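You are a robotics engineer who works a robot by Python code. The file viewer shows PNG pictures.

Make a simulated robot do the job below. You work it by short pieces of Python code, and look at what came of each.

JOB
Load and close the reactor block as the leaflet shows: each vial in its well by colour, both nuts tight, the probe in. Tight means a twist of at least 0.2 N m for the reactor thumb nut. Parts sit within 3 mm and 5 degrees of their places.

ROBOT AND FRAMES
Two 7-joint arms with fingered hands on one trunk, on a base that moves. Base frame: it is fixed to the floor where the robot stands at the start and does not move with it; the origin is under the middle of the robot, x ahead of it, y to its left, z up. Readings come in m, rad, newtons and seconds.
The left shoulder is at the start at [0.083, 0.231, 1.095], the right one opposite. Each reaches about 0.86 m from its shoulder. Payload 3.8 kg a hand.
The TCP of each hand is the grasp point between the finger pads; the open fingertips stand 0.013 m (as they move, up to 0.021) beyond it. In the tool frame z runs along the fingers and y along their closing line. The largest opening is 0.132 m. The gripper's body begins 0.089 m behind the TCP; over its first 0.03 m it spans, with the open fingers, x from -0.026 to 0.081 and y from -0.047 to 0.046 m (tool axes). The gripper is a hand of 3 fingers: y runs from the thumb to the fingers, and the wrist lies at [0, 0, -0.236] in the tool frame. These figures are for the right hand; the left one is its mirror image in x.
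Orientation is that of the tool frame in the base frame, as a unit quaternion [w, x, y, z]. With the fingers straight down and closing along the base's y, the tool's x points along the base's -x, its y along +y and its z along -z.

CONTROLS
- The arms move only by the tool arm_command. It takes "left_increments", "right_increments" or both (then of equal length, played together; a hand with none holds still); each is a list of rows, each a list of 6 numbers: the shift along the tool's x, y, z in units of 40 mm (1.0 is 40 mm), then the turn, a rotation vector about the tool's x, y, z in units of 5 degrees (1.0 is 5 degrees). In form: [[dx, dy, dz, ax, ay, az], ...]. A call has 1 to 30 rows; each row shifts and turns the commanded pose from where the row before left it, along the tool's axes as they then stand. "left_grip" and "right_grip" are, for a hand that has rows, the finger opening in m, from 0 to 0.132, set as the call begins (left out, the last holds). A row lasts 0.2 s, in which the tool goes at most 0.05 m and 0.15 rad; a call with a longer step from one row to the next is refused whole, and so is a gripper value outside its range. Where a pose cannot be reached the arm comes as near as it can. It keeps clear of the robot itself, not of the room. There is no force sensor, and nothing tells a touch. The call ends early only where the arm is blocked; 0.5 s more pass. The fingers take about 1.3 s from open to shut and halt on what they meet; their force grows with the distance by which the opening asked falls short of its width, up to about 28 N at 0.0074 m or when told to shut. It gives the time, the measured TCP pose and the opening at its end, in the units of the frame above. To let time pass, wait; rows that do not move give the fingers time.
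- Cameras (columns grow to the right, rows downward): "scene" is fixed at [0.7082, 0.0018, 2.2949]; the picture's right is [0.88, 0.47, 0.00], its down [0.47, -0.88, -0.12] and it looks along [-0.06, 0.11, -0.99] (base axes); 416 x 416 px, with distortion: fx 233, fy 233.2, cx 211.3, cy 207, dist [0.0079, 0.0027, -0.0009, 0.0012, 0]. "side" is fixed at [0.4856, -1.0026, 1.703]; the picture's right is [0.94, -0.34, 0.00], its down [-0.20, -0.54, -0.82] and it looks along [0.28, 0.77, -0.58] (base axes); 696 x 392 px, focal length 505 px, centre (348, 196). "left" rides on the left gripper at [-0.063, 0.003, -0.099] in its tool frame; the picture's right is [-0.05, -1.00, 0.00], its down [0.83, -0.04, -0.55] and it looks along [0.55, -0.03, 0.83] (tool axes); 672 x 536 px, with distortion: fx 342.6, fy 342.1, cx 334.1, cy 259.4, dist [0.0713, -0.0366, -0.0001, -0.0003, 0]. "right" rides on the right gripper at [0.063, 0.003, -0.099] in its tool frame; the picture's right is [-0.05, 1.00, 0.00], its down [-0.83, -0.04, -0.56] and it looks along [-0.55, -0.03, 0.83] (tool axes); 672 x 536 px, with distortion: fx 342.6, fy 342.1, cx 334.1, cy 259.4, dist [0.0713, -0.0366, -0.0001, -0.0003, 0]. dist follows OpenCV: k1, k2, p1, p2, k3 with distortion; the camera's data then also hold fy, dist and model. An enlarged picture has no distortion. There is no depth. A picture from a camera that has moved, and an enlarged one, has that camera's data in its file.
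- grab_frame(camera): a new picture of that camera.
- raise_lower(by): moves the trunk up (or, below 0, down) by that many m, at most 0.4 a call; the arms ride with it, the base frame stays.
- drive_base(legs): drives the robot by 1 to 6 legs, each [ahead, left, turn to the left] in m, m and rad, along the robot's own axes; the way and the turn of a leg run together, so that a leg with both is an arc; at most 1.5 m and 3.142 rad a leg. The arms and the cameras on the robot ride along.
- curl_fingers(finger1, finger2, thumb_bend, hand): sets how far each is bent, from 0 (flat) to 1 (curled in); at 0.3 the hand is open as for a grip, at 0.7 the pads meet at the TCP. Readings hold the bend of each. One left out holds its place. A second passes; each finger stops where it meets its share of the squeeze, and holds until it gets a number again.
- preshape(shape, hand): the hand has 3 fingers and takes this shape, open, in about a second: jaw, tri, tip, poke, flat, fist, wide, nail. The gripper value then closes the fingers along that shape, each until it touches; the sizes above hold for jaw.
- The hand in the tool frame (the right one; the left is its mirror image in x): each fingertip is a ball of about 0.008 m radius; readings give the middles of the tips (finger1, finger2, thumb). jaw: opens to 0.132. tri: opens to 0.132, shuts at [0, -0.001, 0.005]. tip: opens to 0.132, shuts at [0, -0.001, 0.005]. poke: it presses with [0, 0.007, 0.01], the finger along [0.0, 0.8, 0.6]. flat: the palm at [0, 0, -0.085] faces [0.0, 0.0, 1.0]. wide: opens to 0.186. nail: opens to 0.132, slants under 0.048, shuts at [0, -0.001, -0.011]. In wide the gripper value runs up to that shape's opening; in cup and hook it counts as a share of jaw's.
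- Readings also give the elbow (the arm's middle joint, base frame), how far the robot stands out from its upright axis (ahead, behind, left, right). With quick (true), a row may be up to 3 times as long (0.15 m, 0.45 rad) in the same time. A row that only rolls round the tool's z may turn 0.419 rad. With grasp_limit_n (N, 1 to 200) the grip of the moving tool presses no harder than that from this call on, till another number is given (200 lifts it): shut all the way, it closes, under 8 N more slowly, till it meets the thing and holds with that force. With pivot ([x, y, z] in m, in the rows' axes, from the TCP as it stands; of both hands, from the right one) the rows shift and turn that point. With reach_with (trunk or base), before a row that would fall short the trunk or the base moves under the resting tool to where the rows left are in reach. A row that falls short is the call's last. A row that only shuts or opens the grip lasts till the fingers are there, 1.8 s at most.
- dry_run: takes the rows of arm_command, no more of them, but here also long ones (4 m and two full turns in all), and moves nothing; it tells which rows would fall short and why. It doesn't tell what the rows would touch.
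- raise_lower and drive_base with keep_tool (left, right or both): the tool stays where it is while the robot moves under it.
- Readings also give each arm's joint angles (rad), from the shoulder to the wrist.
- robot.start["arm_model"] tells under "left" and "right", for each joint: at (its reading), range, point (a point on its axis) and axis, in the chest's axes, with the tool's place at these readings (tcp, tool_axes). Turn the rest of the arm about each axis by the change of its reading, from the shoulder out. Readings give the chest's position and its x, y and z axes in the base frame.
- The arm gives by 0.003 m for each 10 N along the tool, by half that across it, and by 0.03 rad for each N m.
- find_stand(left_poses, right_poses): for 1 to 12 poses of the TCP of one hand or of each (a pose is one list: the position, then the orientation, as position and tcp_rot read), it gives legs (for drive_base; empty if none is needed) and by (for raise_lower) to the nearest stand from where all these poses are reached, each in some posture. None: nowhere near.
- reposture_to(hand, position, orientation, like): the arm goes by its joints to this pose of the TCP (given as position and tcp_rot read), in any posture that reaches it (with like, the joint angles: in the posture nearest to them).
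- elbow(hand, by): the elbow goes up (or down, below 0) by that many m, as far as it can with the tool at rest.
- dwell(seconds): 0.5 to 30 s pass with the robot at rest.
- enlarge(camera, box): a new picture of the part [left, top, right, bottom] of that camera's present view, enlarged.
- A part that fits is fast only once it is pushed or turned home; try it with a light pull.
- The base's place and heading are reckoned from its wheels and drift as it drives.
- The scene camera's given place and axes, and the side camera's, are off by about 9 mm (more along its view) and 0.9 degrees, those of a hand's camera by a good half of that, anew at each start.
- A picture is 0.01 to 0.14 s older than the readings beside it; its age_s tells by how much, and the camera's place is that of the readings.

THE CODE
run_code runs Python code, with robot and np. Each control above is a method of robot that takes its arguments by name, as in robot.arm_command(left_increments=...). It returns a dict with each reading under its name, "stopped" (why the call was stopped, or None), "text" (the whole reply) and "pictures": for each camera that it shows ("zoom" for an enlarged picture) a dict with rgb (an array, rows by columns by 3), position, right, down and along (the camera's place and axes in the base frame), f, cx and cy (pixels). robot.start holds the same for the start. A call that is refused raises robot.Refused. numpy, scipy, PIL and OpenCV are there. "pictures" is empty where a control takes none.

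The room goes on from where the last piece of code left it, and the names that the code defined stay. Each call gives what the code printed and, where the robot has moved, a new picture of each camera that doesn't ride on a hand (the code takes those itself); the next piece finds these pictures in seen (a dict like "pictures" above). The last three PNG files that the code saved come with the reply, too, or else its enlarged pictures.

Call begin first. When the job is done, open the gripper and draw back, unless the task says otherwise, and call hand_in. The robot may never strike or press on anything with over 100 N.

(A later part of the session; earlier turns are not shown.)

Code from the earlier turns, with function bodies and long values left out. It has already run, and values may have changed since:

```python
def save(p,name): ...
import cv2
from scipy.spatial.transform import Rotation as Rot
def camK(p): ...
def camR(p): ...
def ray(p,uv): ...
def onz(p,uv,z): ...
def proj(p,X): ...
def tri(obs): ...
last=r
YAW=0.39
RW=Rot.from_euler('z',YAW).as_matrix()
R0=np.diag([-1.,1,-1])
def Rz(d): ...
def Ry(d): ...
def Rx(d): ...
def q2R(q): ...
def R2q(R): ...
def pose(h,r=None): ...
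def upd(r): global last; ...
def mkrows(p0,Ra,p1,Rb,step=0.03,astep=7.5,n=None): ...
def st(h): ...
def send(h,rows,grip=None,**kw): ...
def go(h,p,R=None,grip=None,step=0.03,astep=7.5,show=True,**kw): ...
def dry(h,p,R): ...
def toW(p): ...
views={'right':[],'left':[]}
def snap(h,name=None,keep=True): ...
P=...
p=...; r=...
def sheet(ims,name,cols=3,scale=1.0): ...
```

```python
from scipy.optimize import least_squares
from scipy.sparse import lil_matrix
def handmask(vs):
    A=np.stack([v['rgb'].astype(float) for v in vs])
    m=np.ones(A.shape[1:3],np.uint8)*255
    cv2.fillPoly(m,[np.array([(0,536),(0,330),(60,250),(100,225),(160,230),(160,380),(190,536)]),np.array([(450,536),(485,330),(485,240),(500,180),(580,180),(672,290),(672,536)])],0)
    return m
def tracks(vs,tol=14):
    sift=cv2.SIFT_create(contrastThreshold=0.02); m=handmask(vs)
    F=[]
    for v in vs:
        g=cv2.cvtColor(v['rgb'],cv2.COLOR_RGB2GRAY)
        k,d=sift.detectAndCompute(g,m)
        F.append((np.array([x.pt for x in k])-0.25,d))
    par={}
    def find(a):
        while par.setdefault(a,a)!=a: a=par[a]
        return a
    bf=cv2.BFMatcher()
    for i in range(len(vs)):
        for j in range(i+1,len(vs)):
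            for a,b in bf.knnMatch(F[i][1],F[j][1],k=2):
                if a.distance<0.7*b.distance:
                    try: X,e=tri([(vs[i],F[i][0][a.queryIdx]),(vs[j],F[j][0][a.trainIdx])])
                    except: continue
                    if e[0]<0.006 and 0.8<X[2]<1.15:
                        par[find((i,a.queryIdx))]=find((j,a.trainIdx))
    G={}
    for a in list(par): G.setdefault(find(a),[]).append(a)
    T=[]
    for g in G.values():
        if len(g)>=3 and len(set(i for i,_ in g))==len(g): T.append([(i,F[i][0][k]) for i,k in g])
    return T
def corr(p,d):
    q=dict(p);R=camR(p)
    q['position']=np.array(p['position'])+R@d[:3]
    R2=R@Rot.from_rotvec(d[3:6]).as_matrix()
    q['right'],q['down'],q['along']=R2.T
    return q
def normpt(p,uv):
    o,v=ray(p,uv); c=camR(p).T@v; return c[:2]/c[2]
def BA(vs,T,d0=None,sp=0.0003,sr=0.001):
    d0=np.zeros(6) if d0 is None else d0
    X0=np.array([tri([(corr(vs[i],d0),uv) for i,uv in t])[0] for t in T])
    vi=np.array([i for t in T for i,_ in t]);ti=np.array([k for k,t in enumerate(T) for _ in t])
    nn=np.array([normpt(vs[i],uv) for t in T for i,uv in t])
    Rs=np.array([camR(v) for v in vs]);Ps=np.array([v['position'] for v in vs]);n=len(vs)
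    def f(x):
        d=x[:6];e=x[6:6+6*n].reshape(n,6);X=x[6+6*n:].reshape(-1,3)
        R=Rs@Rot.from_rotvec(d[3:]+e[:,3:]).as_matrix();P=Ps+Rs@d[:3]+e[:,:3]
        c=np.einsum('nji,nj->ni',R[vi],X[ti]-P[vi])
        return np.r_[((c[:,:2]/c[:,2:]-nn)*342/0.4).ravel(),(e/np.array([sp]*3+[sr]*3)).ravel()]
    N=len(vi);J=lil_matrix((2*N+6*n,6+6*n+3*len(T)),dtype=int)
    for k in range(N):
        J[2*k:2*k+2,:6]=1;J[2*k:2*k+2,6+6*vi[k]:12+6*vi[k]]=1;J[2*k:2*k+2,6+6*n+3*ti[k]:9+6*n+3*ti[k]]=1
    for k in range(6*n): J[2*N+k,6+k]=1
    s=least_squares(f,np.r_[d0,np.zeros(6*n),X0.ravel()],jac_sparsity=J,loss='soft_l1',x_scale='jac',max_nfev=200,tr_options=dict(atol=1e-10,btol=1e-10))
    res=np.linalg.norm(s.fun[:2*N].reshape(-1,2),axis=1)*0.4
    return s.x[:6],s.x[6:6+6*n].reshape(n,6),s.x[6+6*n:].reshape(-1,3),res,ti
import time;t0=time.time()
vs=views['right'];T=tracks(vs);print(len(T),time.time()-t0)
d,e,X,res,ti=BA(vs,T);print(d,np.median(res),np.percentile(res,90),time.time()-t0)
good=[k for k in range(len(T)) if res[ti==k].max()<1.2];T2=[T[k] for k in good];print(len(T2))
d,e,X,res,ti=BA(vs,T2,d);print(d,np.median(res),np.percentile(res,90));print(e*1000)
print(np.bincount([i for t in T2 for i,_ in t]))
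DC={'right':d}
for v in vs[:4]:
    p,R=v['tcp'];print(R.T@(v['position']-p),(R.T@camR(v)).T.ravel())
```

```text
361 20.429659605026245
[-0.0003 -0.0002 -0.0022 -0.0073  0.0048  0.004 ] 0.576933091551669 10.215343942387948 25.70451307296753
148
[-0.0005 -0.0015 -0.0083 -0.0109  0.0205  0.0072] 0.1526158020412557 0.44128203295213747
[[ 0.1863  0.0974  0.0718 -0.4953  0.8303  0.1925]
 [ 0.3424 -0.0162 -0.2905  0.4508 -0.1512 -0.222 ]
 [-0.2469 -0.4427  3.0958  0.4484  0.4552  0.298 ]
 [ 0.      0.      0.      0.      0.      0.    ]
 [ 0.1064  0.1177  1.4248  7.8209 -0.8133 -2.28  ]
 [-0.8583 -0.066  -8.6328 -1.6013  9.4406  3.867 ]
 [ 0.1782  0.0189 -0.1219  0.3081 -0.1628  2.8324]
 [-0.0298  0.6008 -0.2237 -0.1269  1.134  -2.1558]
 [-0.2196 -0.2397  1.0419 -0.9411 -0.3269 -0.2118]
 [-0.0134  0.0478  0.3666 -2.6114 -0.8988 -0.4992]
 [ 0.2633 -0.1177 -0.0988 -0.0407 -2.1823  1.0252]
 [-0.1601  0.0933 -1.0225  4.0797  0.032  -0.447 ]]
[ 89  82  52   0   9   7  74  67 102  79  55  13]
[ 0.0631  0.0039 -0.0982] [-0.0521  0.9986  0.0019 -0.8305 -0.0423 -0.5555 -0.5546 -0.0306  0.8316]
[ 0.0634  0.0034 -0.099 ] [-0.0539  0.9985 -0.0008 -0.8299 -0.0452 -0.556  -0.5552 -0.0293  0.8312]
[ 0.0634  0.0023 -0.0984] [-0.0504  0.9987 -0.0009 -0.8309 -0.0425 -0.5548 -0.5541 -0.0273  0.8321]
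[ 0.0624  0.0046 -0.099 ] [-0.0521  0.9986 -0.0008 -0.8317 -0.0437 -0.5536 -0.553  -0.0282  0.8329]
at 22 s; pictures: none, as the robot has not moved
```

```python
def rectify(p,c,size,res=0.0002,ax=None):
    # image: columns = -v (right), rows = -u (down), as seen by the robot
    c=np.array(c,float);W=int(size[0]/res);H=int(size[1]/res)
    a,b=(np.array([0,-1.,0]),np.array([-1.,0,0])) if ax is None else ax
    xs=(np.arange(W)-(W-1)/2)*res;ys=(np.arange(H)-(H-1)/2)*res
    G=c+xs[None,:,None]*a+ys[:,None,None]*b
    Xc=(G-p['position'])@camR(p);x=Xc[...,0]/Xc[...,2];y=Xc[...,1]/Xc[...,2]
    K,d=camK(p);r2=x*x+y*y;k=1+d[0]*r2+d[1]*r2*r2
    xd=x*k+2*d[2]*x*y+d[3]*(r2+2*x*x);yd=y*k+d[2]*(r2+2*y*y)+2*d[3]*x*y
    U=(K[0,0]*xd+K[0,2]);V=(K[1,1]*yd+K[1,2]);U[(r2>3)|(Xc[...,2]<0)]=-100
    return cv2.remap(p['rgb'],U.astype(np.float32),V.astype(np.float32),cv2.INTER_CUBIC)
d=np.array([-0.0004,-0.0008,-0.005,-0.009,0.012,0.005])
for n,a,b in [('ph',(311,126),((681-470)/0.7,49/0.7))]:
    print(tri([(corr(vs[0],d),a),(corr(vs[1],d),b),(corr(vs[8],d),((1152-940)/0.7,45/0.7)),(corr(vs[9],d),(219/.7,(424-375)/0.7))]))
sheet([rectify(corr(v,d),[0.59,-0.28,0.89],(0.18,0.09),0.0004) for v in vs],'a.png',3)
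```

```text
(array([ 0.5768, -0.293 ,  0.8968]), [0.001033181096639379, 0.0006085491597526188, 0.0005748304488619093, 0.0003973572312716051])
at 22 s; pictures: a.png
```

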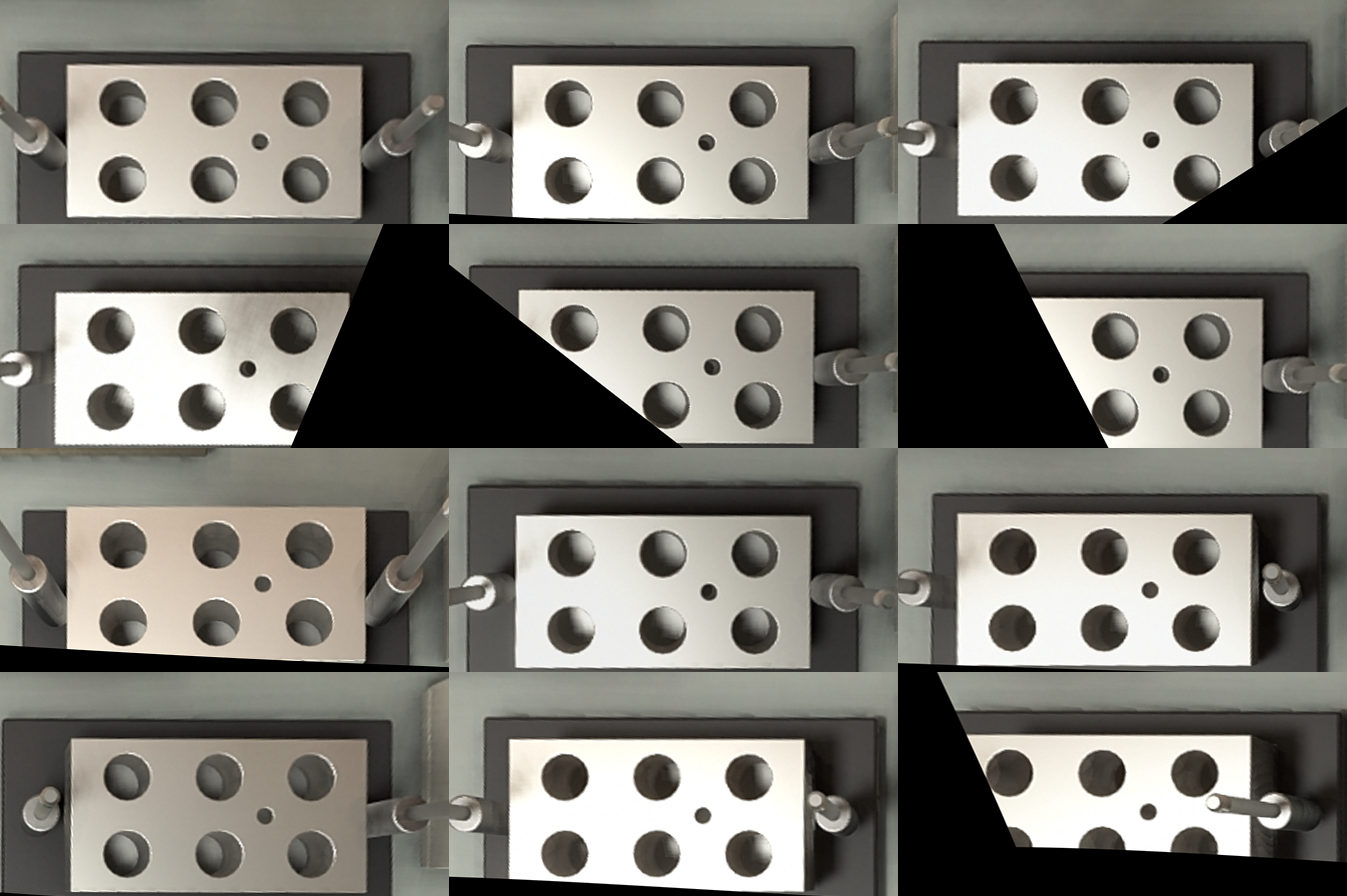

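```python
from scipy import ndimage as ndi
def findcircle(p,c,rad,pol=1,search=0.005,res=0.0001,chan=None,rtol=0.2,ret_img=False,arc=None):
    """pol=+1: dark inside. returns centre 3D (on plane z=c[2]), radius, rms, inlier share"""
    c=np.array(c,float);S=2*(rad*1.4+search)+0.002
    im=rectify(p,c,(S,S),res)
    g=(im.astype(float).mean(2) if chan is None else chan(im.astype(float)))
    valid=ndi.binary_erosion(im.sum(2)>0,iterations=8)
    g=ndi.gaussian_filter(g,1.5);gy,gx=np.gradient(g);gx=gx*valid;gy=gy*valid
    N=g.shape[0];th=np.linspace(0,2*np.pi,72,endpoint=False)
    if arc is not None: th=np.radians(np.linspace(arc[0],arc[1],60))
    cs,sn=np.cos(th),np.sin(th);rp=rad/res
    o=np.arange(-search/res,search/res+1,2.)+(N-1)/2
    CX,CY=np.meshgrid(o,o)
    xi=np.clip(np.round(CX[...,None]+rp*cs).astype(int),0,N-1);yi=np.clip(np.round(CY[...,None]+rp*sn).astype(int),0,N-1)
    G=pol*(gx[yi,xi]*cs+gy[yi,xi]*sn)
    sc=(np.sign(G)*np.sqrt(abs(G))).mean(-1);k=np.unravel_index(sc.argmax(),sc.shape);cx,cy=CX[k],CY[k]
    for it in range(2):
        rr=np.arange(rp*(1-rtol),rp*(1+rtol),0.25)
        xx=cx+rr[None]*cs[:,None];yy=cy+rr[None]*sn[:,None]
        G=pol*(ndi.map_coordinates(gx,[yy,xx],order=1)*cs[:,None]+ndi.map_coordinates(gy,[yy,xx],order=1)*sn[:,None])
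        j=G.argmax(1);ok=(G.max(1)>0.25*np.median(G.max(1)))&(G.max(1)>0.3)&(j>0)&(j<len(rr)-1)
        if ok.sum()<10: return None
        px=xx[np.arange(len(th)),j][ok];py=yy[np.arange(len(th)),j][ok]
        s=least_squares(lambda x:np.hypot(px-x[0],py-x[1])-x[2],[cx,cy,rp],loss='cauchy',f_scale=0.00015/res)
        cx,cy,rp=s.x
    inl=abs(s.fun)<0.0003/res
    C=c+np.array([-(cy-(N-1)/2)*res,-(cx-(N-1)/2)*res,0])
    out=dict(c=C,r=rp*res,rms=float(np.sqrt(np.mean(s.fun[inl]**2))*res) if inl.any() else 1,inl=inl.sum()/len(th),uv=proj(p,C))
    if ret_img:
        im=im.copy();cv2.circle(im,(int(cx*16),int(cy*16)),int(rp*16),(0,255,0),1,cv2.LINE_AA,4);out['img']=im
    return out
ph=np.array([0.5768,-0.293,0.8968])
wells0=[ph+[du,dv,0] for du in (0.015,-0.015) for dv in (0.054,0.018,-0.018)]
TW=[]
for w,rad in [(w,0.009) for w in wells0]+[(ph,0.003)]:
    t=[]
    for i,v in enumerate(vs):
        f=findcircle(corr(v,d),w,rad,search=0.006)
        if f and f['inl']>0.85: t.append((i,f['uv']))
        if i==0: print(f)
    TW.append(t);print(len(t))
# cap tops
cap0=[onz(corr(vs[11],d),((x-940)/0.7,(y-375)/0.7),0.925) for x,y in [(1225,407),(1171,409),(1118,412),(1222,460),(1173,462),(1124,465)]]
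cap0=[tri([(corr(vs[11],d),((x-940)/0.7,(y-375)/0.7)),(corr(vs[0],d),b)])[0] for (x,y),b in zip([(1225,407),(1171,409),(1118,412),(1222,460),(1173,462),(1124,465)],[(154,143),(89,146),(27,149),(173,198),(115,200),(56,202)])]
print(np.array(cap0))
TC=[]
for w in cap0:
    t=[]
    for i,v in enumerate(vs):
        f=findcircle(corr(v,d),w,0.004,pol=-1,search=0.005,chan=lambda a:a.min(2),rtol=0.3)
        if f and f['inl']>0.85: t.append((i,f['uv']))
        if i==0: print(f)
    TC.append(t);print(len(t))
```

```text
{'c': array([ 0.5916, -0.2402,  0.8968]), 'r': np.float64(0.00906904412659859), 'rms': 0.00010848841777903895, 'inl': np.float64(1.0), 'uv': array([380.9854, 142.3831])}
11
{'c': array([ 0.5915, -0.276 ,  0.8968]), 'r': np.float64(0.009026217587667737), 'rms': 0.00012036614930419096, 'inl': np.float64(1.0), 'uv': array([335.4771, 144.9784])}
12
{'c': array([ 0.5913, -0.3117,  0.8968]), 'r': np.float64(0.008984867619891469), 'rms': 0.00010666377509117063, 'inl': np.float64(1.0), 'uv': array([290.3259, 147.2653])}
12
{'c': array([ 0.5618, -0.2401,  0.8968]), 'r': np.float64(0.009118656110187785), 'rms': 0.00010233179774120023, 'inl': np.float64(0.9027777777777778), 'uv': array([382.334 , 100.5169])}
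8
{'c': array([ 0.5617, -0.2758,  0.8968]), 'r': np.float64(0.00904811086447303), 'rms': 0.000105574557086015, 'inl': np.float64(1.0), 'uv': array([333.6449, 103.4547])}
11
{'c': array([ 0.5616, -0.3117,  0.8968]), 'r': np.float64(0.009034120703976337), 'rms': 7.432837661690258e-05, 'inl': np.float64(1.0), 'uv': array([285.1865, 106.1425])}
9
{'c': array([ 0.5765, -0.2938,  0.8968]), 'r': np.float64(0.0031481431647158746), 'rms': 7.456773001188926e-05, 'inl': np.float64(1.0), 'uv': array([311.2438, 126.1736])}
12
[[ 0.5777 -0.4035  0.9213]
 [ 0.5769 -0.4472  0.9236]
 [ 0.5769 -0.49    0.9235]
 [ 0.6182 -0.4033  0.9228]
 [ 0.6177 -0.4476  0.9219]
 [ 0.618  -0.4929  0.9207]]
{'c': array([ 0.5775, -0.4039,  0.9213]), 'r': np.float64(0.003985377489254215), 'rms': 6.111833264340905e-05, 'inl': np.float64(1.0), 'uv': array([153.9144, 143.6805])}
10
{'c': array([ 0.5764, -0.4465,  0.9236]), 'r': np.float64(0.003869895721933594), 'rms': 8.437280691904293e-05, 'inl': np.float64(1.0), 'uv': array([ 90.0283, 145.757 ])}
8
{'c': array([ 0.5761, -0.4902,  0.9235]), 'r': np.float64(0.003940696429511109), 'rms': 7.13531561874258e-05, 'inl': np.float64(1.0), 'uv': array([ 26.5332, 148.304 ])}
5
{'c': array([ 0.617 , -0.4035,  0.9228]), 'r': np.float64(0.00393710938249272), 'rms': 6.427641430374508e-05, 'inl': np.float64(1.0), 'uv': array([172.3361, 196.8187])}
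11
{'c': array([ 0.617 , -0.4479,  0.9219]), 'r': np.float64(0.003936464369738429), 'rms': 7.601471064545333e-05, 'inl': np.float64(1.0), 'uv': array([114.1516, 198.9613])}
10
{'c': array([ 0.6171, -0.4929,  0.9207]), 'r': np.float64(0.003906935315682713), 'rms': 0.00010996038097947802, 'inl': np.float64(0.9722222222222222), 'uv': array([ 55.5377, 201.1447])}
5
at 22 s; pictures: none, as the robot has not moved
```

```python
def BA(vs,T,d0=None,sp=0.0003,sr=0.001,sig=0.3,loss='soft_l1',iters=25):
    # dense Gauss-Newton with Schur-free solve and IRLS
    d=np.zeros(6) if d0 is None else d0.copy();n=len(vs);e=np.zeros((n,6))
    X=np.array([tri([(corr(vs[i],d),uv) for i,uv in t])[0] for t in T])
    vi=np.array([i for t in T for i,_ in t]);ti=np.array([k for k,t in enumerate(T) for _ in t])
    nn=np.array([normpt(vs[i],uv) for t in T for i,uv in t]);N=len(vi)
    Rs=np.array([camR(v) for v in vs]);Ps=np.array([v['position'] for v in vs])
    def f(d,e,X):
        R=Rs@Rot.from_rotvec(d[3:]+e[:,3:]).as_matrix();P=Ps+Rs@d[:3]+e[:,:3]
        c=np.einsum('nji,nj->ni',R[vi],X[ti]-P[vi]);return (c[:,:2]/c[:,2:]-nn)*342/sig
    M=6+6*n+3*len(T);S=np.tile([sp]*3+[sr]*3,n)
    for it in range(iters):
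        r=f(d,e,X);J=np.zeros((N,2,M));h=1e-6;ar=np.arange(N)
        for k in range(6):
            u=np.zeros(6);u[k]=h
            J[:,:,k]=(f(d+u,e,X)-r)/h;J[ar,:,6+6*vi+k]=(f(d,e+u,X)-r)/h
            if k<3: J[ar,:,6+6*n+3*ti+k]=(f(d,e,X+u[:3])-r)/h
        w=1/np.sqrt(1+(r**2).sum(1)/(4+100*0.5**it))
        Jw=(J*w[:,None,None]).reshape(-1,M);rw=(r*w[:,None]).ravel()
        H=Jw.T@Jw;g=Jw.T@rw
        idx=np.arange(6,6+6*n);H[idx,idx]+=1/S**2;g[idx]+=e.ravel()/S**2
        H[np.arange(6),np.arange(6)]+=1/0.01**2;g[:6]+=d/0.01**2
        H[np.arange(M),np.arange(M)]+=1
        s=-np.linalg.solve(H,g);d=d+s[:6];e=e+s[6:6+6*n].reshape(n,6);X=X+s[6+6*n:].reshape(-1,3)
    cov=np.linalg.inv(H);print('sd',np.sqrt(np.diag(cov)[:6])*1000)
    return d,e,X,np.linalg.norm(f(d,e,X),axis=1)*sig,ti
d1,e,X,res,ti=BA(vs,TW+TC,d);print(d1,np.median(res),res.max());print(e*1000);print(X)
d2,e,X,res,ti=BA(vs,TW+TC+T2,d1);print(d2,np.median(res),np.percentile(res,90));print(e*1000);print(X[:13])
```

```text
sd [0.4669 0.6049 0.728  1.7666 1.7375 1.9431]
[ 0.0029 -0.0027 -0.0091 -0.0122  0.0077 -0.0023] 0.08828427244433035 0.2860515443235212
[[ 0.1327  0.1795 -0.1151 -0.187   1.0607 -0.0719]
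 [ 0.188  -0.501  -0.3654 -0.1528 -0.2925 -1.2583]
 [-0.3992  0.0576  0.2555  0.656   0.2937  0.7231]
 [ 0.12   -0.0469  0.1506 -0.1315 -0.3303 -0.0426]
 [-0.7721  0.0177 -0.0376  1.765  -0.8862 -0.9935]
 [ 0.2078 -0.0629  0.301  -0.7984  0.5845 -0.4812]
 [ 0.3108  0.5973 -0.3829 -0.058   1.6861  1.0177]
 [-0.2829  0.1452 -0.348   0.7084  0.4144  0.862 ]
 [-0.0953 -0.4095  0.3729  0.0775 -0.7387 -0.5729]
 [ 0.43    0.0793  0.1161 -1.2557 -0.4177  0.3081]
 [ 0.3928 -0.2661  0.3594 -1.391  -1.0634  0.614 ]
 [-0.2327  0.2098 -0.3066  0.646  -0.2336 -0.1271]]
[[ 0.5896 -0.2378  0.8961]
 [ 0.5896 -0.2739  0.8963]
 [ 0.5897 -0.3101  0.8965]
 [ 0.5594 -0.2378  0.8959]
 [ 0.5595 -0.274   0.8961]
 [ 0.5596 -0.3102  0.8963]
 [ 0.5746 -0.292   0.8964]
 [ 0.575  -0.4014  0.9254]
 [ 0.5748 -0.4455  0.9255]
 [ 0.5748 -0.4897  0.9255]
 [ 0.6152 -0.4015  0.9254]
 [ 0.615  -0.4456  0.9256]
 [ 0.6149 -0.4898  0.9256]]
sd [0.3314 0.4708 0.6325 1.1949 1.1341 1.3163]
[ 0.0028 -0.0026 -0.009  -0.0117  0.0083 -0.0025] 0.12786188882667343 0.3850826870001738
[[ 0.287   0.1074 -0.0907  0.2712  1.1545  0.1014]
 [ 0.5497 -0.6008 -0.4683  1.5226 -0.1669 -1.0687]
 [-0.4486  0.0678  0.4026  0.4868  0.395   0.5244]
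 [ 0.1323 -0.0189  0.1641 -0.2236 -0.3244 -0.0431]
 [-0.8971  0.0519  0.053   1.5951 -0.4704 -1.2326]
 [ 0.155  -0.002   0.2549 -0.7753  0.6376 -0.9726]
 [ 0.4562  0.6666 -0.4702  0.0119  0.832   1.6061]
 [-0.2652  0.3152 -0.4733  0.7623 -0.1449  0.1644]
 [-0.4312 -0.5452  0.5742 -1.1623  0.2701 -0.5844]
 [ 0.2183  0.0464 -0.1178 -2.1322 -0.98    0.1011]
 [ 0.4927 -0.29    0.4269 -0.9627 -1.2086  1.4217]
 [-0.249   0.2017 -0.2554  0.4889  0.0886 -0.0423]]
[[ 0.5895 -0.2378  0.8965]
 [ 0.5896 -0.2739  0.8966]
 [ 0.5897 -0.31    0.8967]
 [ 0.5594 -0.2378  0.8964]
 [ 0.5595 -0.274   0.8964]
 [ 0.5596 -0.3101  0.8966]
 [ 0.5746 -0.292   0.8966]
 [ 0.5751 -0.4013  0.9253]
 [ 0.5749 -0.4454  0.9254]
 [ 0.5749 -0.4896  0.9254]
 [ 0.6152 -0.4014  0.9254]
 [ 0.6151 -0.4455  0.9255]
 [ 0.615  -0.4897  0.9255]]
at 22 s; pictures: none, as the robot has not moved
```

```python
DC['right']=d2.copy()
WELL={k:X[i].copy() for i,k in enumerate(['FL','FM','FR','NL','NM','NR','P'])}
VIAL={k:X[7+i].copy() for i,k in enumerate(['rN','yN','bN','rF','bF','yF'])}
def zoom(h,pts,half=60,name=None):
    # enlarged corrected picture around the 3D point (W frame)
    p=cam(h); uv=proj(p,pts)
    H,W=p['rgb'].shape[:2];hw=half*W/H
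    x0=int(np.clip(uv[0]-hw,0,W-2*hw));y0=int(np.clip(uv[1]-half,0,H-2*half))
    z=toW(robot.enlarge(camera=h,box=[x0,y0,int(x0+2*hw),int(y0+2*half)])['pictures']['zoom'])
    z=corr(z,DC.get(h,np.zeros(6)));z['tcp']=p.get('tcp')
    if name: save(z,name)
    return z
def cam(h,name=None):
    if h in('left','right'): return corr(snap(h,name,keep=False),DC.get(h,np.zeros(6)))
    p=toW(robot.grab_frame(camera=h)['pictures'][h])
    if name: save(p,name)
    return corr(p,DC.get(h,np.zeros(6)))
def vertview(p,c,size,res=0.0002,grid=0.005):
    c=np.array(c,float);v=c-p['position'];v[2]=0;v/=np.linalg.norm(v);a=np.cross(v,[0,0,1.])
    im=rectify(p,c,size,res,(a,np.array([0,0,-1.]))).copy();H,W=im.shape[:2]
    for z in np.arange(np.ceil((c[2]-size[1]/2)/grid)*grid,c[2]+size[1]/2,grid):
        y=int(round((H-1)/2-(z-c[2])/res));cv2.line(im,(0,y),(12,y),(0,255,0),1)
        if round(z/grid)%2==0: cv2.putText(im,'%d'%round(z*1000),(14,y+4),0,0.4,(0,255,0),1)
    for x in np.arange(-np.floor(size[0]/2/grid)*grid,size[0]/2,grid):
        xx=int(round((W-1)/2+x/res));cv2.line(im,(xx,0),(xx,16 if abs(x)<1e-6 else 8),(0,255,0),1)
    return im
go('right',[0.52,-0.40,1.0],Ry(-20)@R0)
p=cam('right','a.png')
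z=zoom('right',[0.595,-0.47,0.92],90,'b.png');zv=z
z=zoom('right',[0.575,-0.30,0.91],90,'c.png');zb=z
```

```text
right p [ 0.5292 -0.4048  1.0036] yaw,pitch,roll [  0.06 -18.73  -0.17] w 0.1319 q [1.098, 2.559, -0.347, 2.508, 2.218, -0.96, -0.867] t 25.3
at 25 s; pictures: scene, side, a.png, b.png, c.png
```

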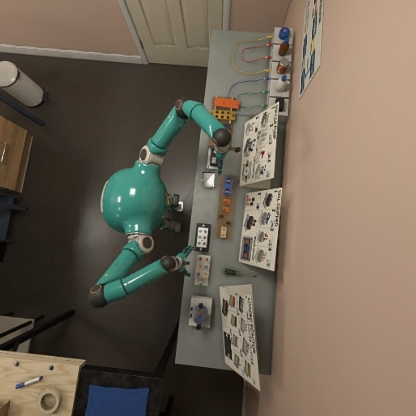

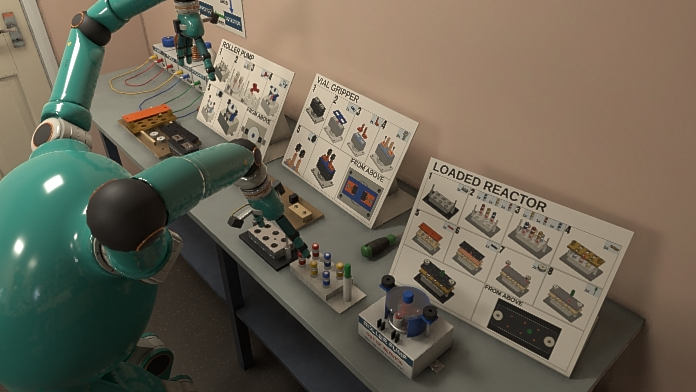

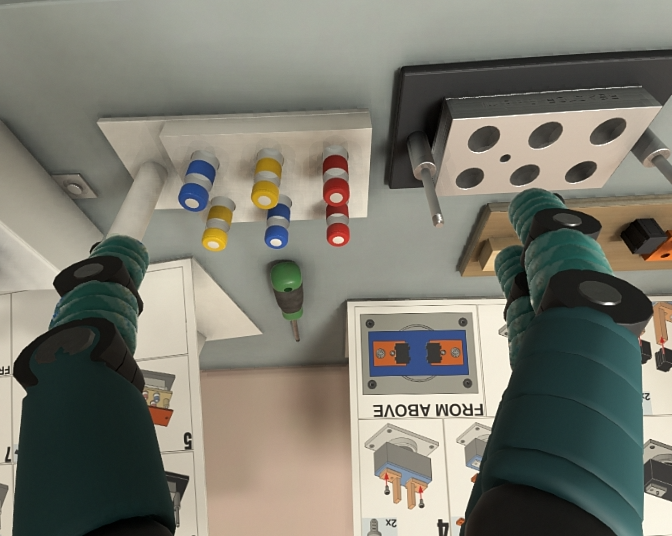

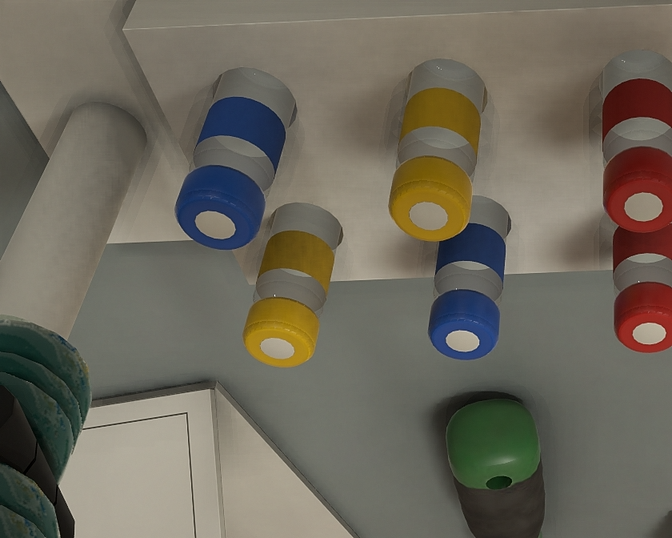

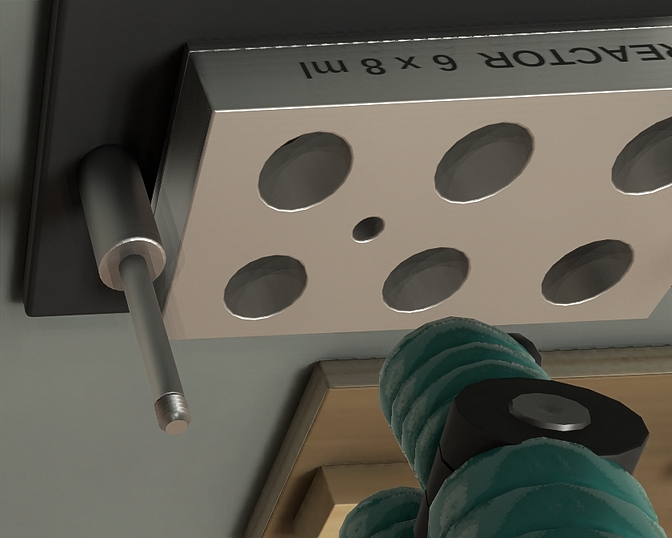

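```python
# post positions
for n,uvz,uv0,uv9 in [('postR',(176,426),(228,152),(139/0.7,(431-375)/0.7))]:
    print(n,tri([(zb,uvz),(corr(vs[0],d2),uv0),(corr(vs[9],d2),uv9)]))
ims=[vertview(zv,VIAL['yN']-[0,0,0.025],(0.04,0.08),0.00015),vertview(zv,VIAL['bN']-[0,0,0.025],(0.04,0.08),0.00015),vertview(zb,[0.5746,-0.274-0.072,0.91],(0.04,0.1),0.00015)]
sheet(ims,'a.png',3)
print(dry('right',[0.60,-0.38,1.03],R0))
r=go('right',[0.60,-0.38,1.03],R0);print(r['text'])
```

```text
postR (array([ 0.5745, -0.3426,  0.9507]), [0.0007648184861302871, 0.0011272829442601098, 0.0017543034922020786])
every row is in reach
right fingertips at the last pose, as now bent (base frame): [[0.658, -0.06, 1.025], [0.681, -0.05, 1.025], [0.727, -0.193, 1.026]]
right p [ 0.598  -0.3796  1.0305] yaw,pitch,roll [ 0.14  0.02 -0.11] w 0.1319 q [0.278, 2.491, 0.367, 1.934, 2.417, -1.337, -0.969] t 26.5
t: 26.5
left_position: [0.5489, 0.3587, 1.1945]
left_tcp_rot: [0.001, -0.193, 0.981, 0.0]
left_grip_width: 0.1319
left_shape: jaw
left_bend: [0.3, 0.3, 0.3]
left_fingertips: [[-0.0123, 0.0738, 0.0049], [0.0127, 0.0744, 0.0052], [0.0004, -0.0753, 0.0035]]
left_joint angles: [2.73, 1.267, -1.55, 1.475, -0.955, 2.0, -0.686]
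left_elbow: [0.3064, 0.4644, 1.2915]
right_position: [0.6974, -0.1238, 1.0305]
right_tcp_rot: [0.0, -0.195, 0.981, -0.001]
right_grip_width: 0.1319
right_shape: jaw
right_bend: [0.3, 0.3, 0.3]
right_fingertips: [[0.0114, 0.0745, 0.0052], [-0.0117, 0.0746, 0.0051], [-0.0003, -0.0748, 0.004]]
right_joint angles: [0.278, 2.491, 0.367, 1.934, 2.417, -1.337, -0.969]
right_elbow: [0.5206, -0.3594, 1.3156]
right joints allow a turn about the tool's z of: [4.014, -2.269]
trunk travel left (down, up): [-0.379, 0.103]
robot x, y, heading: [0.2125, -0.0203, 0.393]
stands out: [0.541, 0.28, 0.484, 0.508]
chest position: [0.2494, -0.0066, 1.0788]
chest axes: [[0.8292, 0.3396, -0.4439], [-0.379, 0.9254, 0.0001], [0.4108, 0.1682, 0.8961]]
at 27 s; pictures: scene, side, a.png
```

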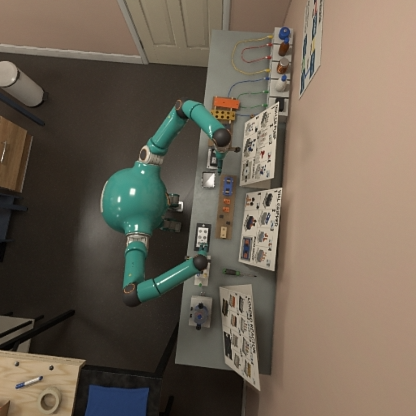

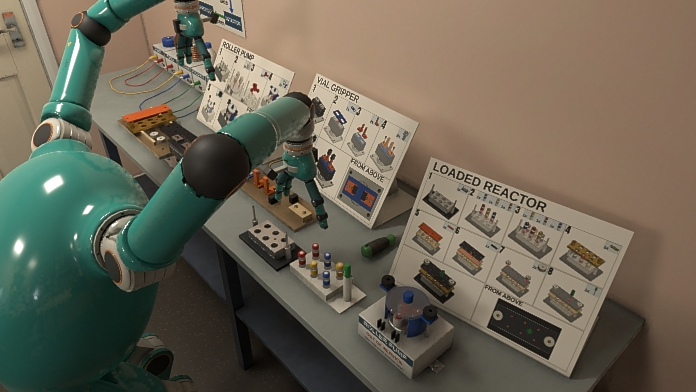

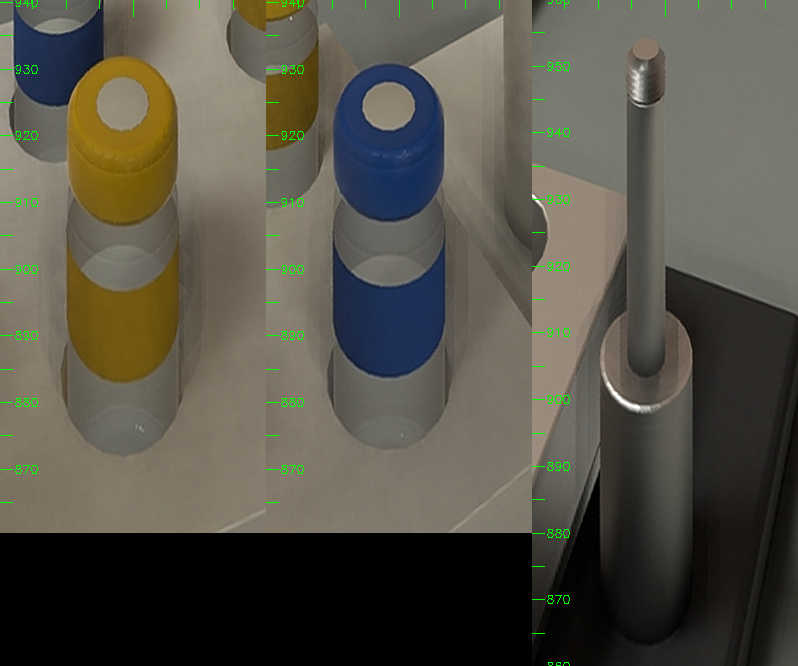

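```python
upd(robot.elbow(hand='right',by=-0.12));st('right');print(last['right_elbow'])
ims=[];ims2=[]
for sh in ['jaw','tri','tip','nail']:
    upd(robot.preshape(shape=sh,hand='right'))
    for g in (0.04,0.016):
        send('right',[[0]*6],grip=g)
        print(sh,g,last['right_grip_width'],last['right_bend'],last['right_fingertips'])
    ims.append(cam('right'))
    ims2.append(robot.enlarge(camera='side',box=[250,140,360,240])['pictures']['zoom']['rgb'][:,130:560])
sheet(ims,'a.png',2);sheet(ims2,'b.png',4)
```

```text
right p [ 0.5983 -0.3796  1.0309] yaw,pitch,roll [ 0.03 -0.09 -0.13] w 0.1319 q [-0.84, 2.213, 1.773, 1.902, 2.007, -1.768, -0.649] t 28.9
[0.5996, -0.397, 1.1952]
jaw 0.04 0.0387 [0.58, 0.58, 0.58] [[0.0123, 0.0281, 0.006], [-0.0123, 0.0278, 0.0054], [0.0006, -0.0291, 0.0043]]
jaw 0.016 0.0149 [0.68, 0.68, 0.66] [[0.0122, 0.013, 0.0037], [-0.0124, 0.0126, 0.0037], [0.0, -0.0118, 0.0024]]
tri 0.04 0.0348 [0.61, 0.61, 0.59] [[0.0119, 0.0234, 0.0041], [-0.0118, 0.0236, 0.0044], [0.0002, -0.0237, 0.0031]]
tri 0.016 0.0161 [0.68, 0.68, 0.66] [[0.0123, 0.013, 0.0044], [-0.0122, 0.0132, 0.0043], [0.0003, -0.0119, 0.0017]]
tip 0.04 0.0388 [0.58, 0.58, 0.58] [[0.0119, 0.0279, 0.0056], [-0.0123, 0.0278, 0.0047], [-0.0003, -0.0288, 0.0043]]
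tip 0.016 0.0162 [0.66, 0.66, 0.65] [[0.0121, 0.0147, 0.0048], [-0.0117, 0.0149, 0.0049], [0.0, -0.0163, 0.0035]]
nail 0.04 0.0395 [0.62, 0.62, 0.45] [[0.0122, 0.0264, -0.0111], [-0.012, 0.0273, -0.0117], [-0.0006, -0.0302, -0.0122]]
nail 0.016 0.0159 [0.71, 0.71, 0.55] [[0.0117, 0.0155, -0.011], [-0.0113, 0.0154, -0.0111], [0.0, -0.0179, -0.0115]]
at 48 s; pictures: scene, side, a.png, b.png
```

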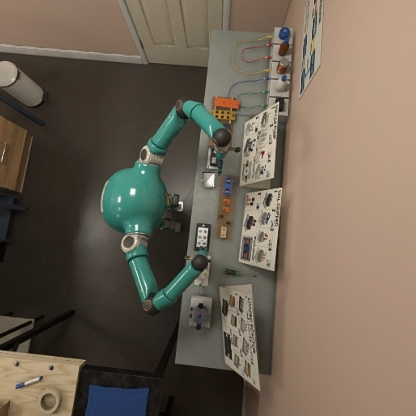

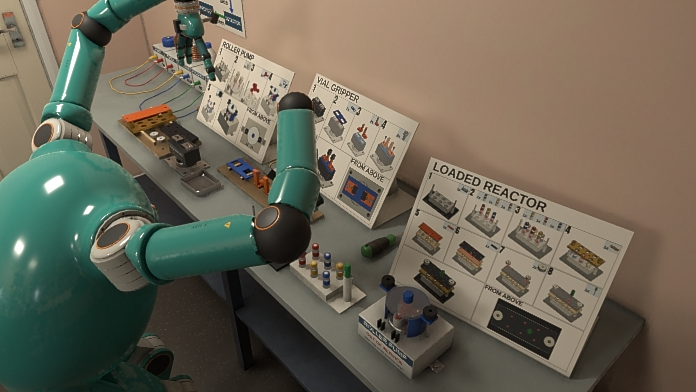

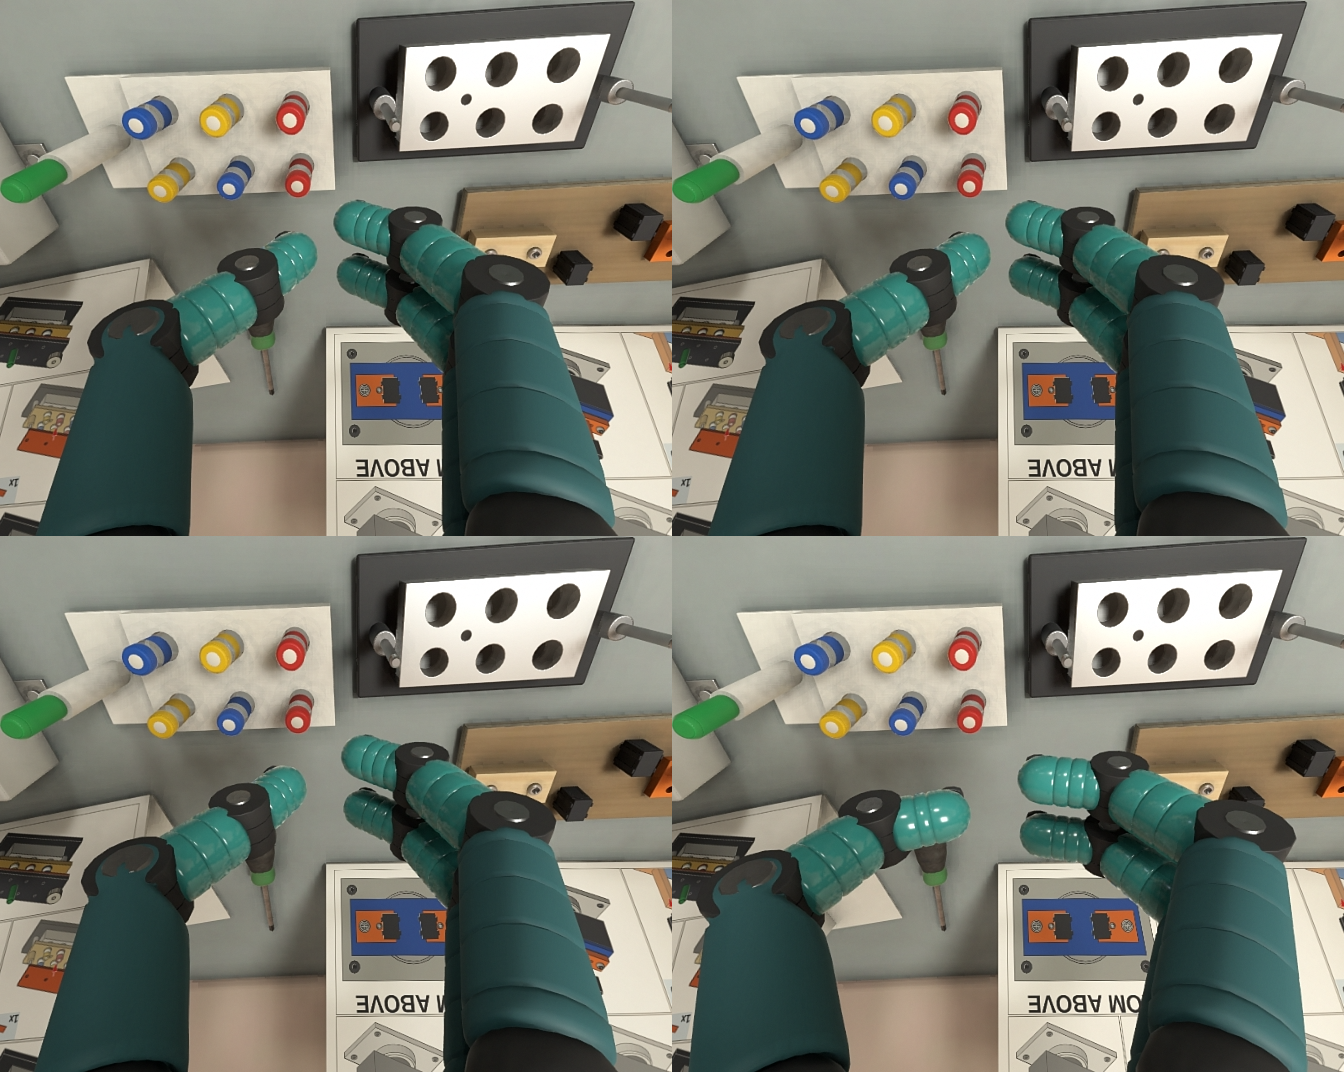

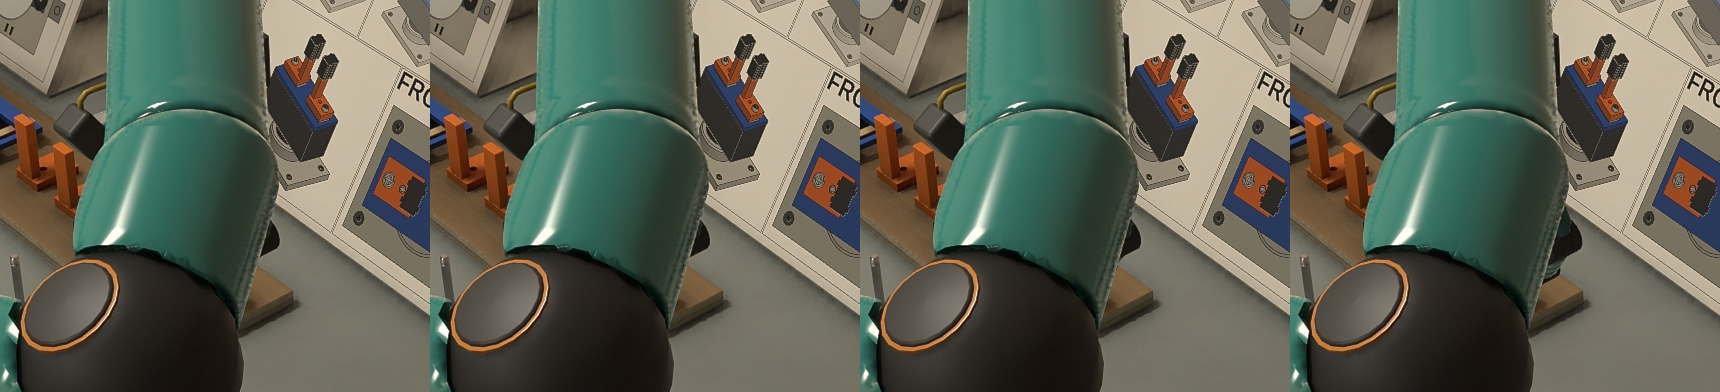

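```python
def totool(p):
    q=dict(p);P,R=p['tcp']
    q['position']=R.T@(p['position']-P)
    for k in('right','down','along'): q[k]=R.T@p[k]
    return q
def onx(p,uv,x):
    o,v=ray(p,uv);return o+v*(x-o[0])/v[0]
q=totool(ims[0]);print(q['position'])
print('tips proj',proj(q,ims[0]['tips']))
print('jaw f1',onx(q,(415,215),0.0215),onx(q,(506,274),0.0225),'thumb',onx(q,(246,262),0.0095),onx(q,(135,320),0.0105))
q=totool(ims[2]);print('tips proj',proj(q,ims[2]['tips']))
print('tip f1',onx(q,(422,214),0.0215),onx(q,(512,274),0.0225),'thumb',onx(q,(238,261),0.0095),onx(q,(131,320),0.0105))
q=totool(ims[3]);print('tips proj',proj(q,ims[3]['tips']))
print('nail f1',onx(q,(1121-672,760-536),0.0215),onx(q,(1238-672,817-536),0.0225),'thumb',onx(q,(871-672,802-536),0.0095),onx(q,(744-672,866-536),0.0105))
upd(robot.preshape(shape='jaw',hand='right'))
send('right',[[0]*6],grip=0.03)
go('right',[0.56,-0.30,1.09],R0)
def repost(h,p,R,like=None):
    kw={} if like is None else dict(like=like)
    r=upd(robot.reposture_to(hand=h,position=list(map(float,RW@np.array(p))),orientation=list(map(float,R2q(RW@R))),**kw));st(h);return r
r=repost('right',[0.56,-0.29,1.09],R0,[2.176,1.304,-0.969,2.032,2.107,-1.902,-0.204])
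```

```text
[ 0.069   0.0059 -0.1045]
tips proj [[359.4643 218.2642]
 [358.7439 273.9333]
 [293.16   252.1164]]
jaw f1 [ 0.0215  0.0282 -0.0136] [ 0.0225  0.0412 -0.0448] thumb [ 0.0095 -0.0236 -0.0168] [ 0.0105 -0.0454 -0.0417]
tips proj [[364.0513 216.846 ]
 [364.3657 270.4543]
 [281.4506 251.0205]]
tip f1 [ 0.0215  0.0303 -0.0132] [ 0.0225  0.0424 -0.0449] thumb [ 0.0095 -0.0262 -0.0161] [ 0.0105 -0.0464 -0.0416]
tips proj [[370.4349 240.7514]
 [369.36   296.0233]
 [271.3695 275.3141]]
nail f1 [ 0.0215  0.0363 -0.02  ] [ 0.0225  0.0518 -0.0479] thumb [ 0.0095 -0.0377 -0.0179] [ 0.0105 -0.059  -0.0441]
right p [ 0.5596 -0.3006  1.0894] yaw,pitch,roll [ 0.03 -0.07 -0.25] w 0.0294 q [-0.579, 2.379, 1.728, 1.904, 2.196, -1.813, -0.405] t 52.8
right p [ 0.5612 -0.2896  1.0899] yaw,pitch,roll [-0.09  0.09  0.13] w 0.0294 q [2.3, 1.377, -1.065, 2.051, 2.19, -1.883, -0.23] t 58.9
at 59 s; pictures: scene, side
```

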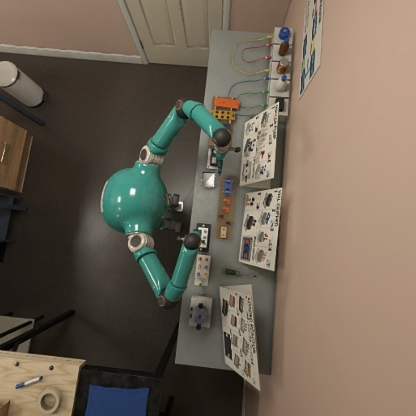

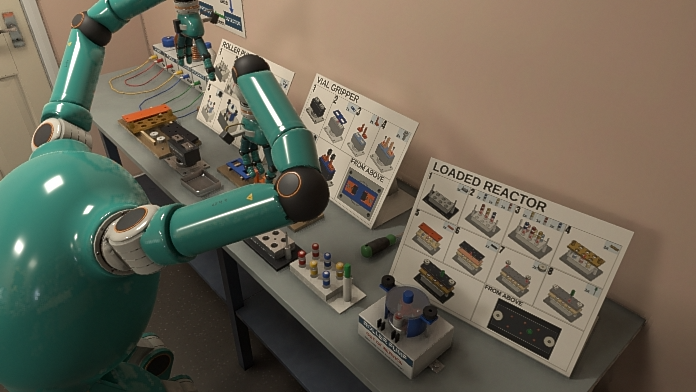

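```python
CMD={'right':(np.array([0.56,-0.29,1.09]),R0.copy()),'left':pose('left')}
def mv(h,p=None,R=None,d=None,grip=None,step=0.03,astep=7.5,show=True,n=None,**kw):
    p0,Ra=CMD[h]
    p1=p0.copy() if p is None else np.array(p,float)
    if d is not None: p1=p1+np.array(d,float)
    Rb=Ra if R is None else R
    r=send(h,mkrows(p0,Ra,p1,Rb,step,astep,n),grip,**kw)
    CMD[h]=(p1,Rb)
    pm,Rm=pose(h);ep=(pm-p1)*1000;er=np.degrees(Rot.from_matrix(Rm@Rb.T).as_rotvec())
    short=[l for l in r['text'].split('\n') if 'short' in l or 'block' in l.lower()]
    if show or short or r['stopped']: print(h[0],'cmd',p1,'err mm',ep.round(1),'deg',er.round(2),'w',last[h+'_grip_width'],short or '')
    if r['stopped'] or short:
        print(r['text']);CMD[h]=pose(h);raise RuntimeError('move did not finish')
    return r
def dr(h,p,R=None):
    p0,Ra=CMD[h]
    return robot.dry_run(**{h+'_increments':mkrows(p0,Ra,np.array(p,float),Ra if R is None else R,0.05,8.5)[:30]})['text']
RV=Rz(-90)@R0
upd(robot.preshape(shape='tri',hand='right'))
for g in (0.034,0.028,0.024,0.020):
    mv('right',grip=g);print(g,last['right_bend'],last['right_fingertips'])
print(dr('right',[0.575,-0.40,1.0],RV))
mv('right',[0.575,-0.40,1.03],RV,grip=0.028);st('right')
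mv('right',[0.5723,-0.4013,0.97],RV);st('right')
p=cam('right','a.png')
```

```text
r cmd [ 0.56 -0.29  1.09] err mm [ 1.2  0.2 -0. ] deg [ 0.13  0.09 -0.09] w 0.0307 
0.034 [0.61, 0.61, 0.61] [[0.0117, 0.0231, 0.0057], [-0.0118, 0.0227, 0.0052], [0.0001, -0.0237, 0.0041]]
r cmd [ 0.56 -0.29  1.09] err mm [ 1.2  0.2 -0. ] deg [ 0.13  0.09 -0.09] w 0.0266 
0.028 [0.62, 0.62, 0.62] [[0.0115, 0.0221, 0.0043], [-0.0119, 0.0216, 0.0049], [0.0003, -0.0224, 0.0037]]
r cmd [ 0.56 -0.29  1.09] err mm [ 1.2  0.2 -0. ] deg [ 0.13  0.09 -0.09] w 0.0226 
0.024 [0.63, 0.63, 0.63] [[0.012, 0.019, 0.0044], [-0.0127, 0.0193, 0.0056], [0.0, -0.0196, 0.0048]]
r cmd [ 0.56 -0.29  1.09] err mm [ 1.2  0.2 -0. ] deg [ 0.13  0.09 -0.09] w 0.0215 
0.02 [0.64, 0.64, 0.63] [[0.0116, 0.0174, 0.0048], [-0.0113, 0.018, 0.0053], [0.0004, -0.019, 0.0035]]
every row is in reach
right fingertips at the last pose, as now bent (base frame): [[0.696, -0.133, 0.995], [0.705, -0.156, 0.995], [0.666, -0.159, 0.996]]
r cmd [ 0.575 -0.4    1.03 ] err mm [-0.4 -0.2  0.2] deg [-0.22  0.13 -0.17] w 0.0291 
right p [ 0.5746 -0.4002  1.0302] yaw,pitch,roll [-90.17   0.13  -0.22] w 0.0291 q [2.204, 1.728, -1.237, 2.124, 2.058, -1.78, 0.956] t 67.8
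r cmd [ 0.5723 -0.4013  0.97  ] err mm [ 0.7  0.8 -1.8] deg [-0.29  0.22 -0.17] w 0.0291 
right p [ 0.573  -0.4005  0.9682] yaw,pitch,roll [-90.17   0.22  -0.29] w 0.0291 q [2.077, 1.763, -1.283, 2.229, 1.957, -1.627, 0.956] t 68.7
at 69 s; pictures: scene, side, a.png
```

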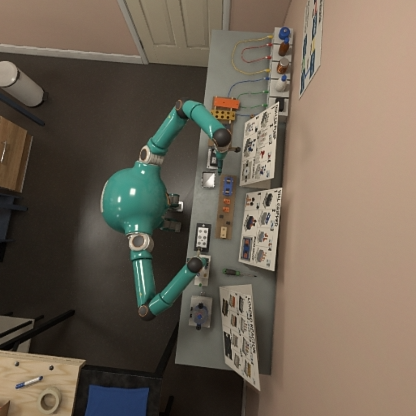

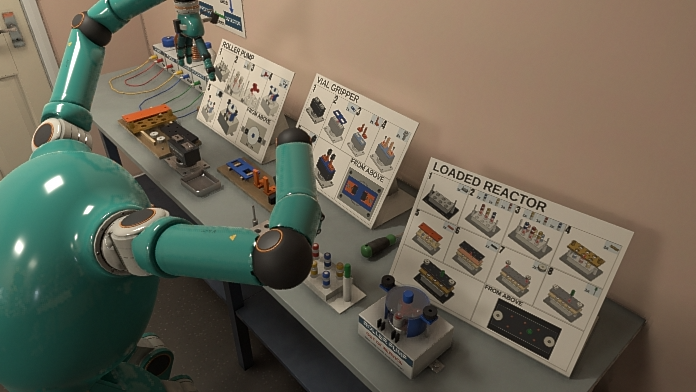

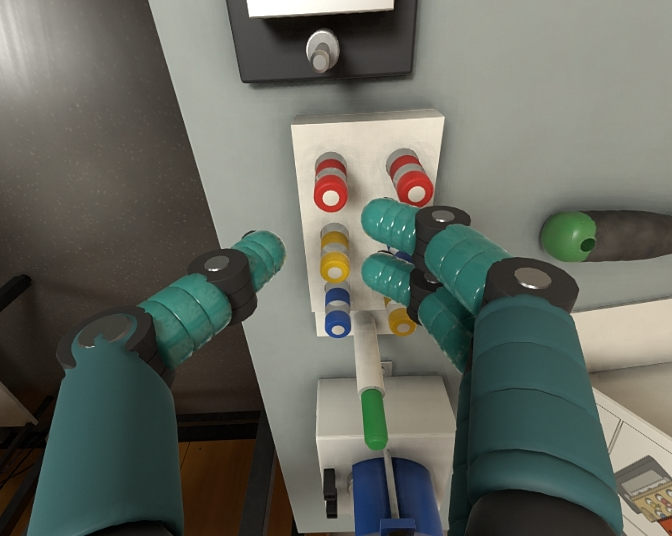

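```python
def capfind(h,c,search=0.003,half=50,name=None):
    z=zoom(h,c,half)
    f=findcircle(z,c,0.004,pol=-1,search=search,chan=lambda a:a.min(2),rtol=0.3,ret_img=True,res=0.00005)
    if name: save(z,name)
    return f,z
f,z=capfind('right',VIAL['rN']);print(f['c']-VIAL['rN'],f['r'],f['inl'])
mv('right',VIAL['rN']+[-0.0027,0,0.02],grip=0.024,step=0.015)
f,z=capfind('right',VIAL['rN']);print(f['c']-VIAL['rN'],f['r'],f['inl'])
mv('right',VIAL['rN']+[-0.0027,0,-0.0012],step=0.008)
f,z=capfind('right',VIAL['rN'],name='b.png');print(f['c']-VIAL['rN'],f['r'],f['inl'])
P_,R_=z['tcp'];print('cap in tool',R_.T@(f['c']-P_))
p=cam('right','a.png')
```

```text
[0.001  0.0009 0.    ] 0.003910782564496866 1.0
r cmd [ 0.5724 -0.4013  0.9453] err mm [-0.  -0.6  0.6] deg [-0.19  0.29 -0.17] w 0.0231 
[-0.0004  0.0017  0.    ] 0.0039293081469867685 1.0
r cmd [ 0.5724 -0.4013  0.9241] err mm [-0.3  0.  -0.5] deg [-0.29  0.22 -0.17] w 0.0243 
[0.0002 0.0011 0.    ] 0.003888722405730044 1.0
cap in tool [ 0.001   0.0032 -0.0017]
at 71 s; pictures: scene, side, b.png, a.png
```

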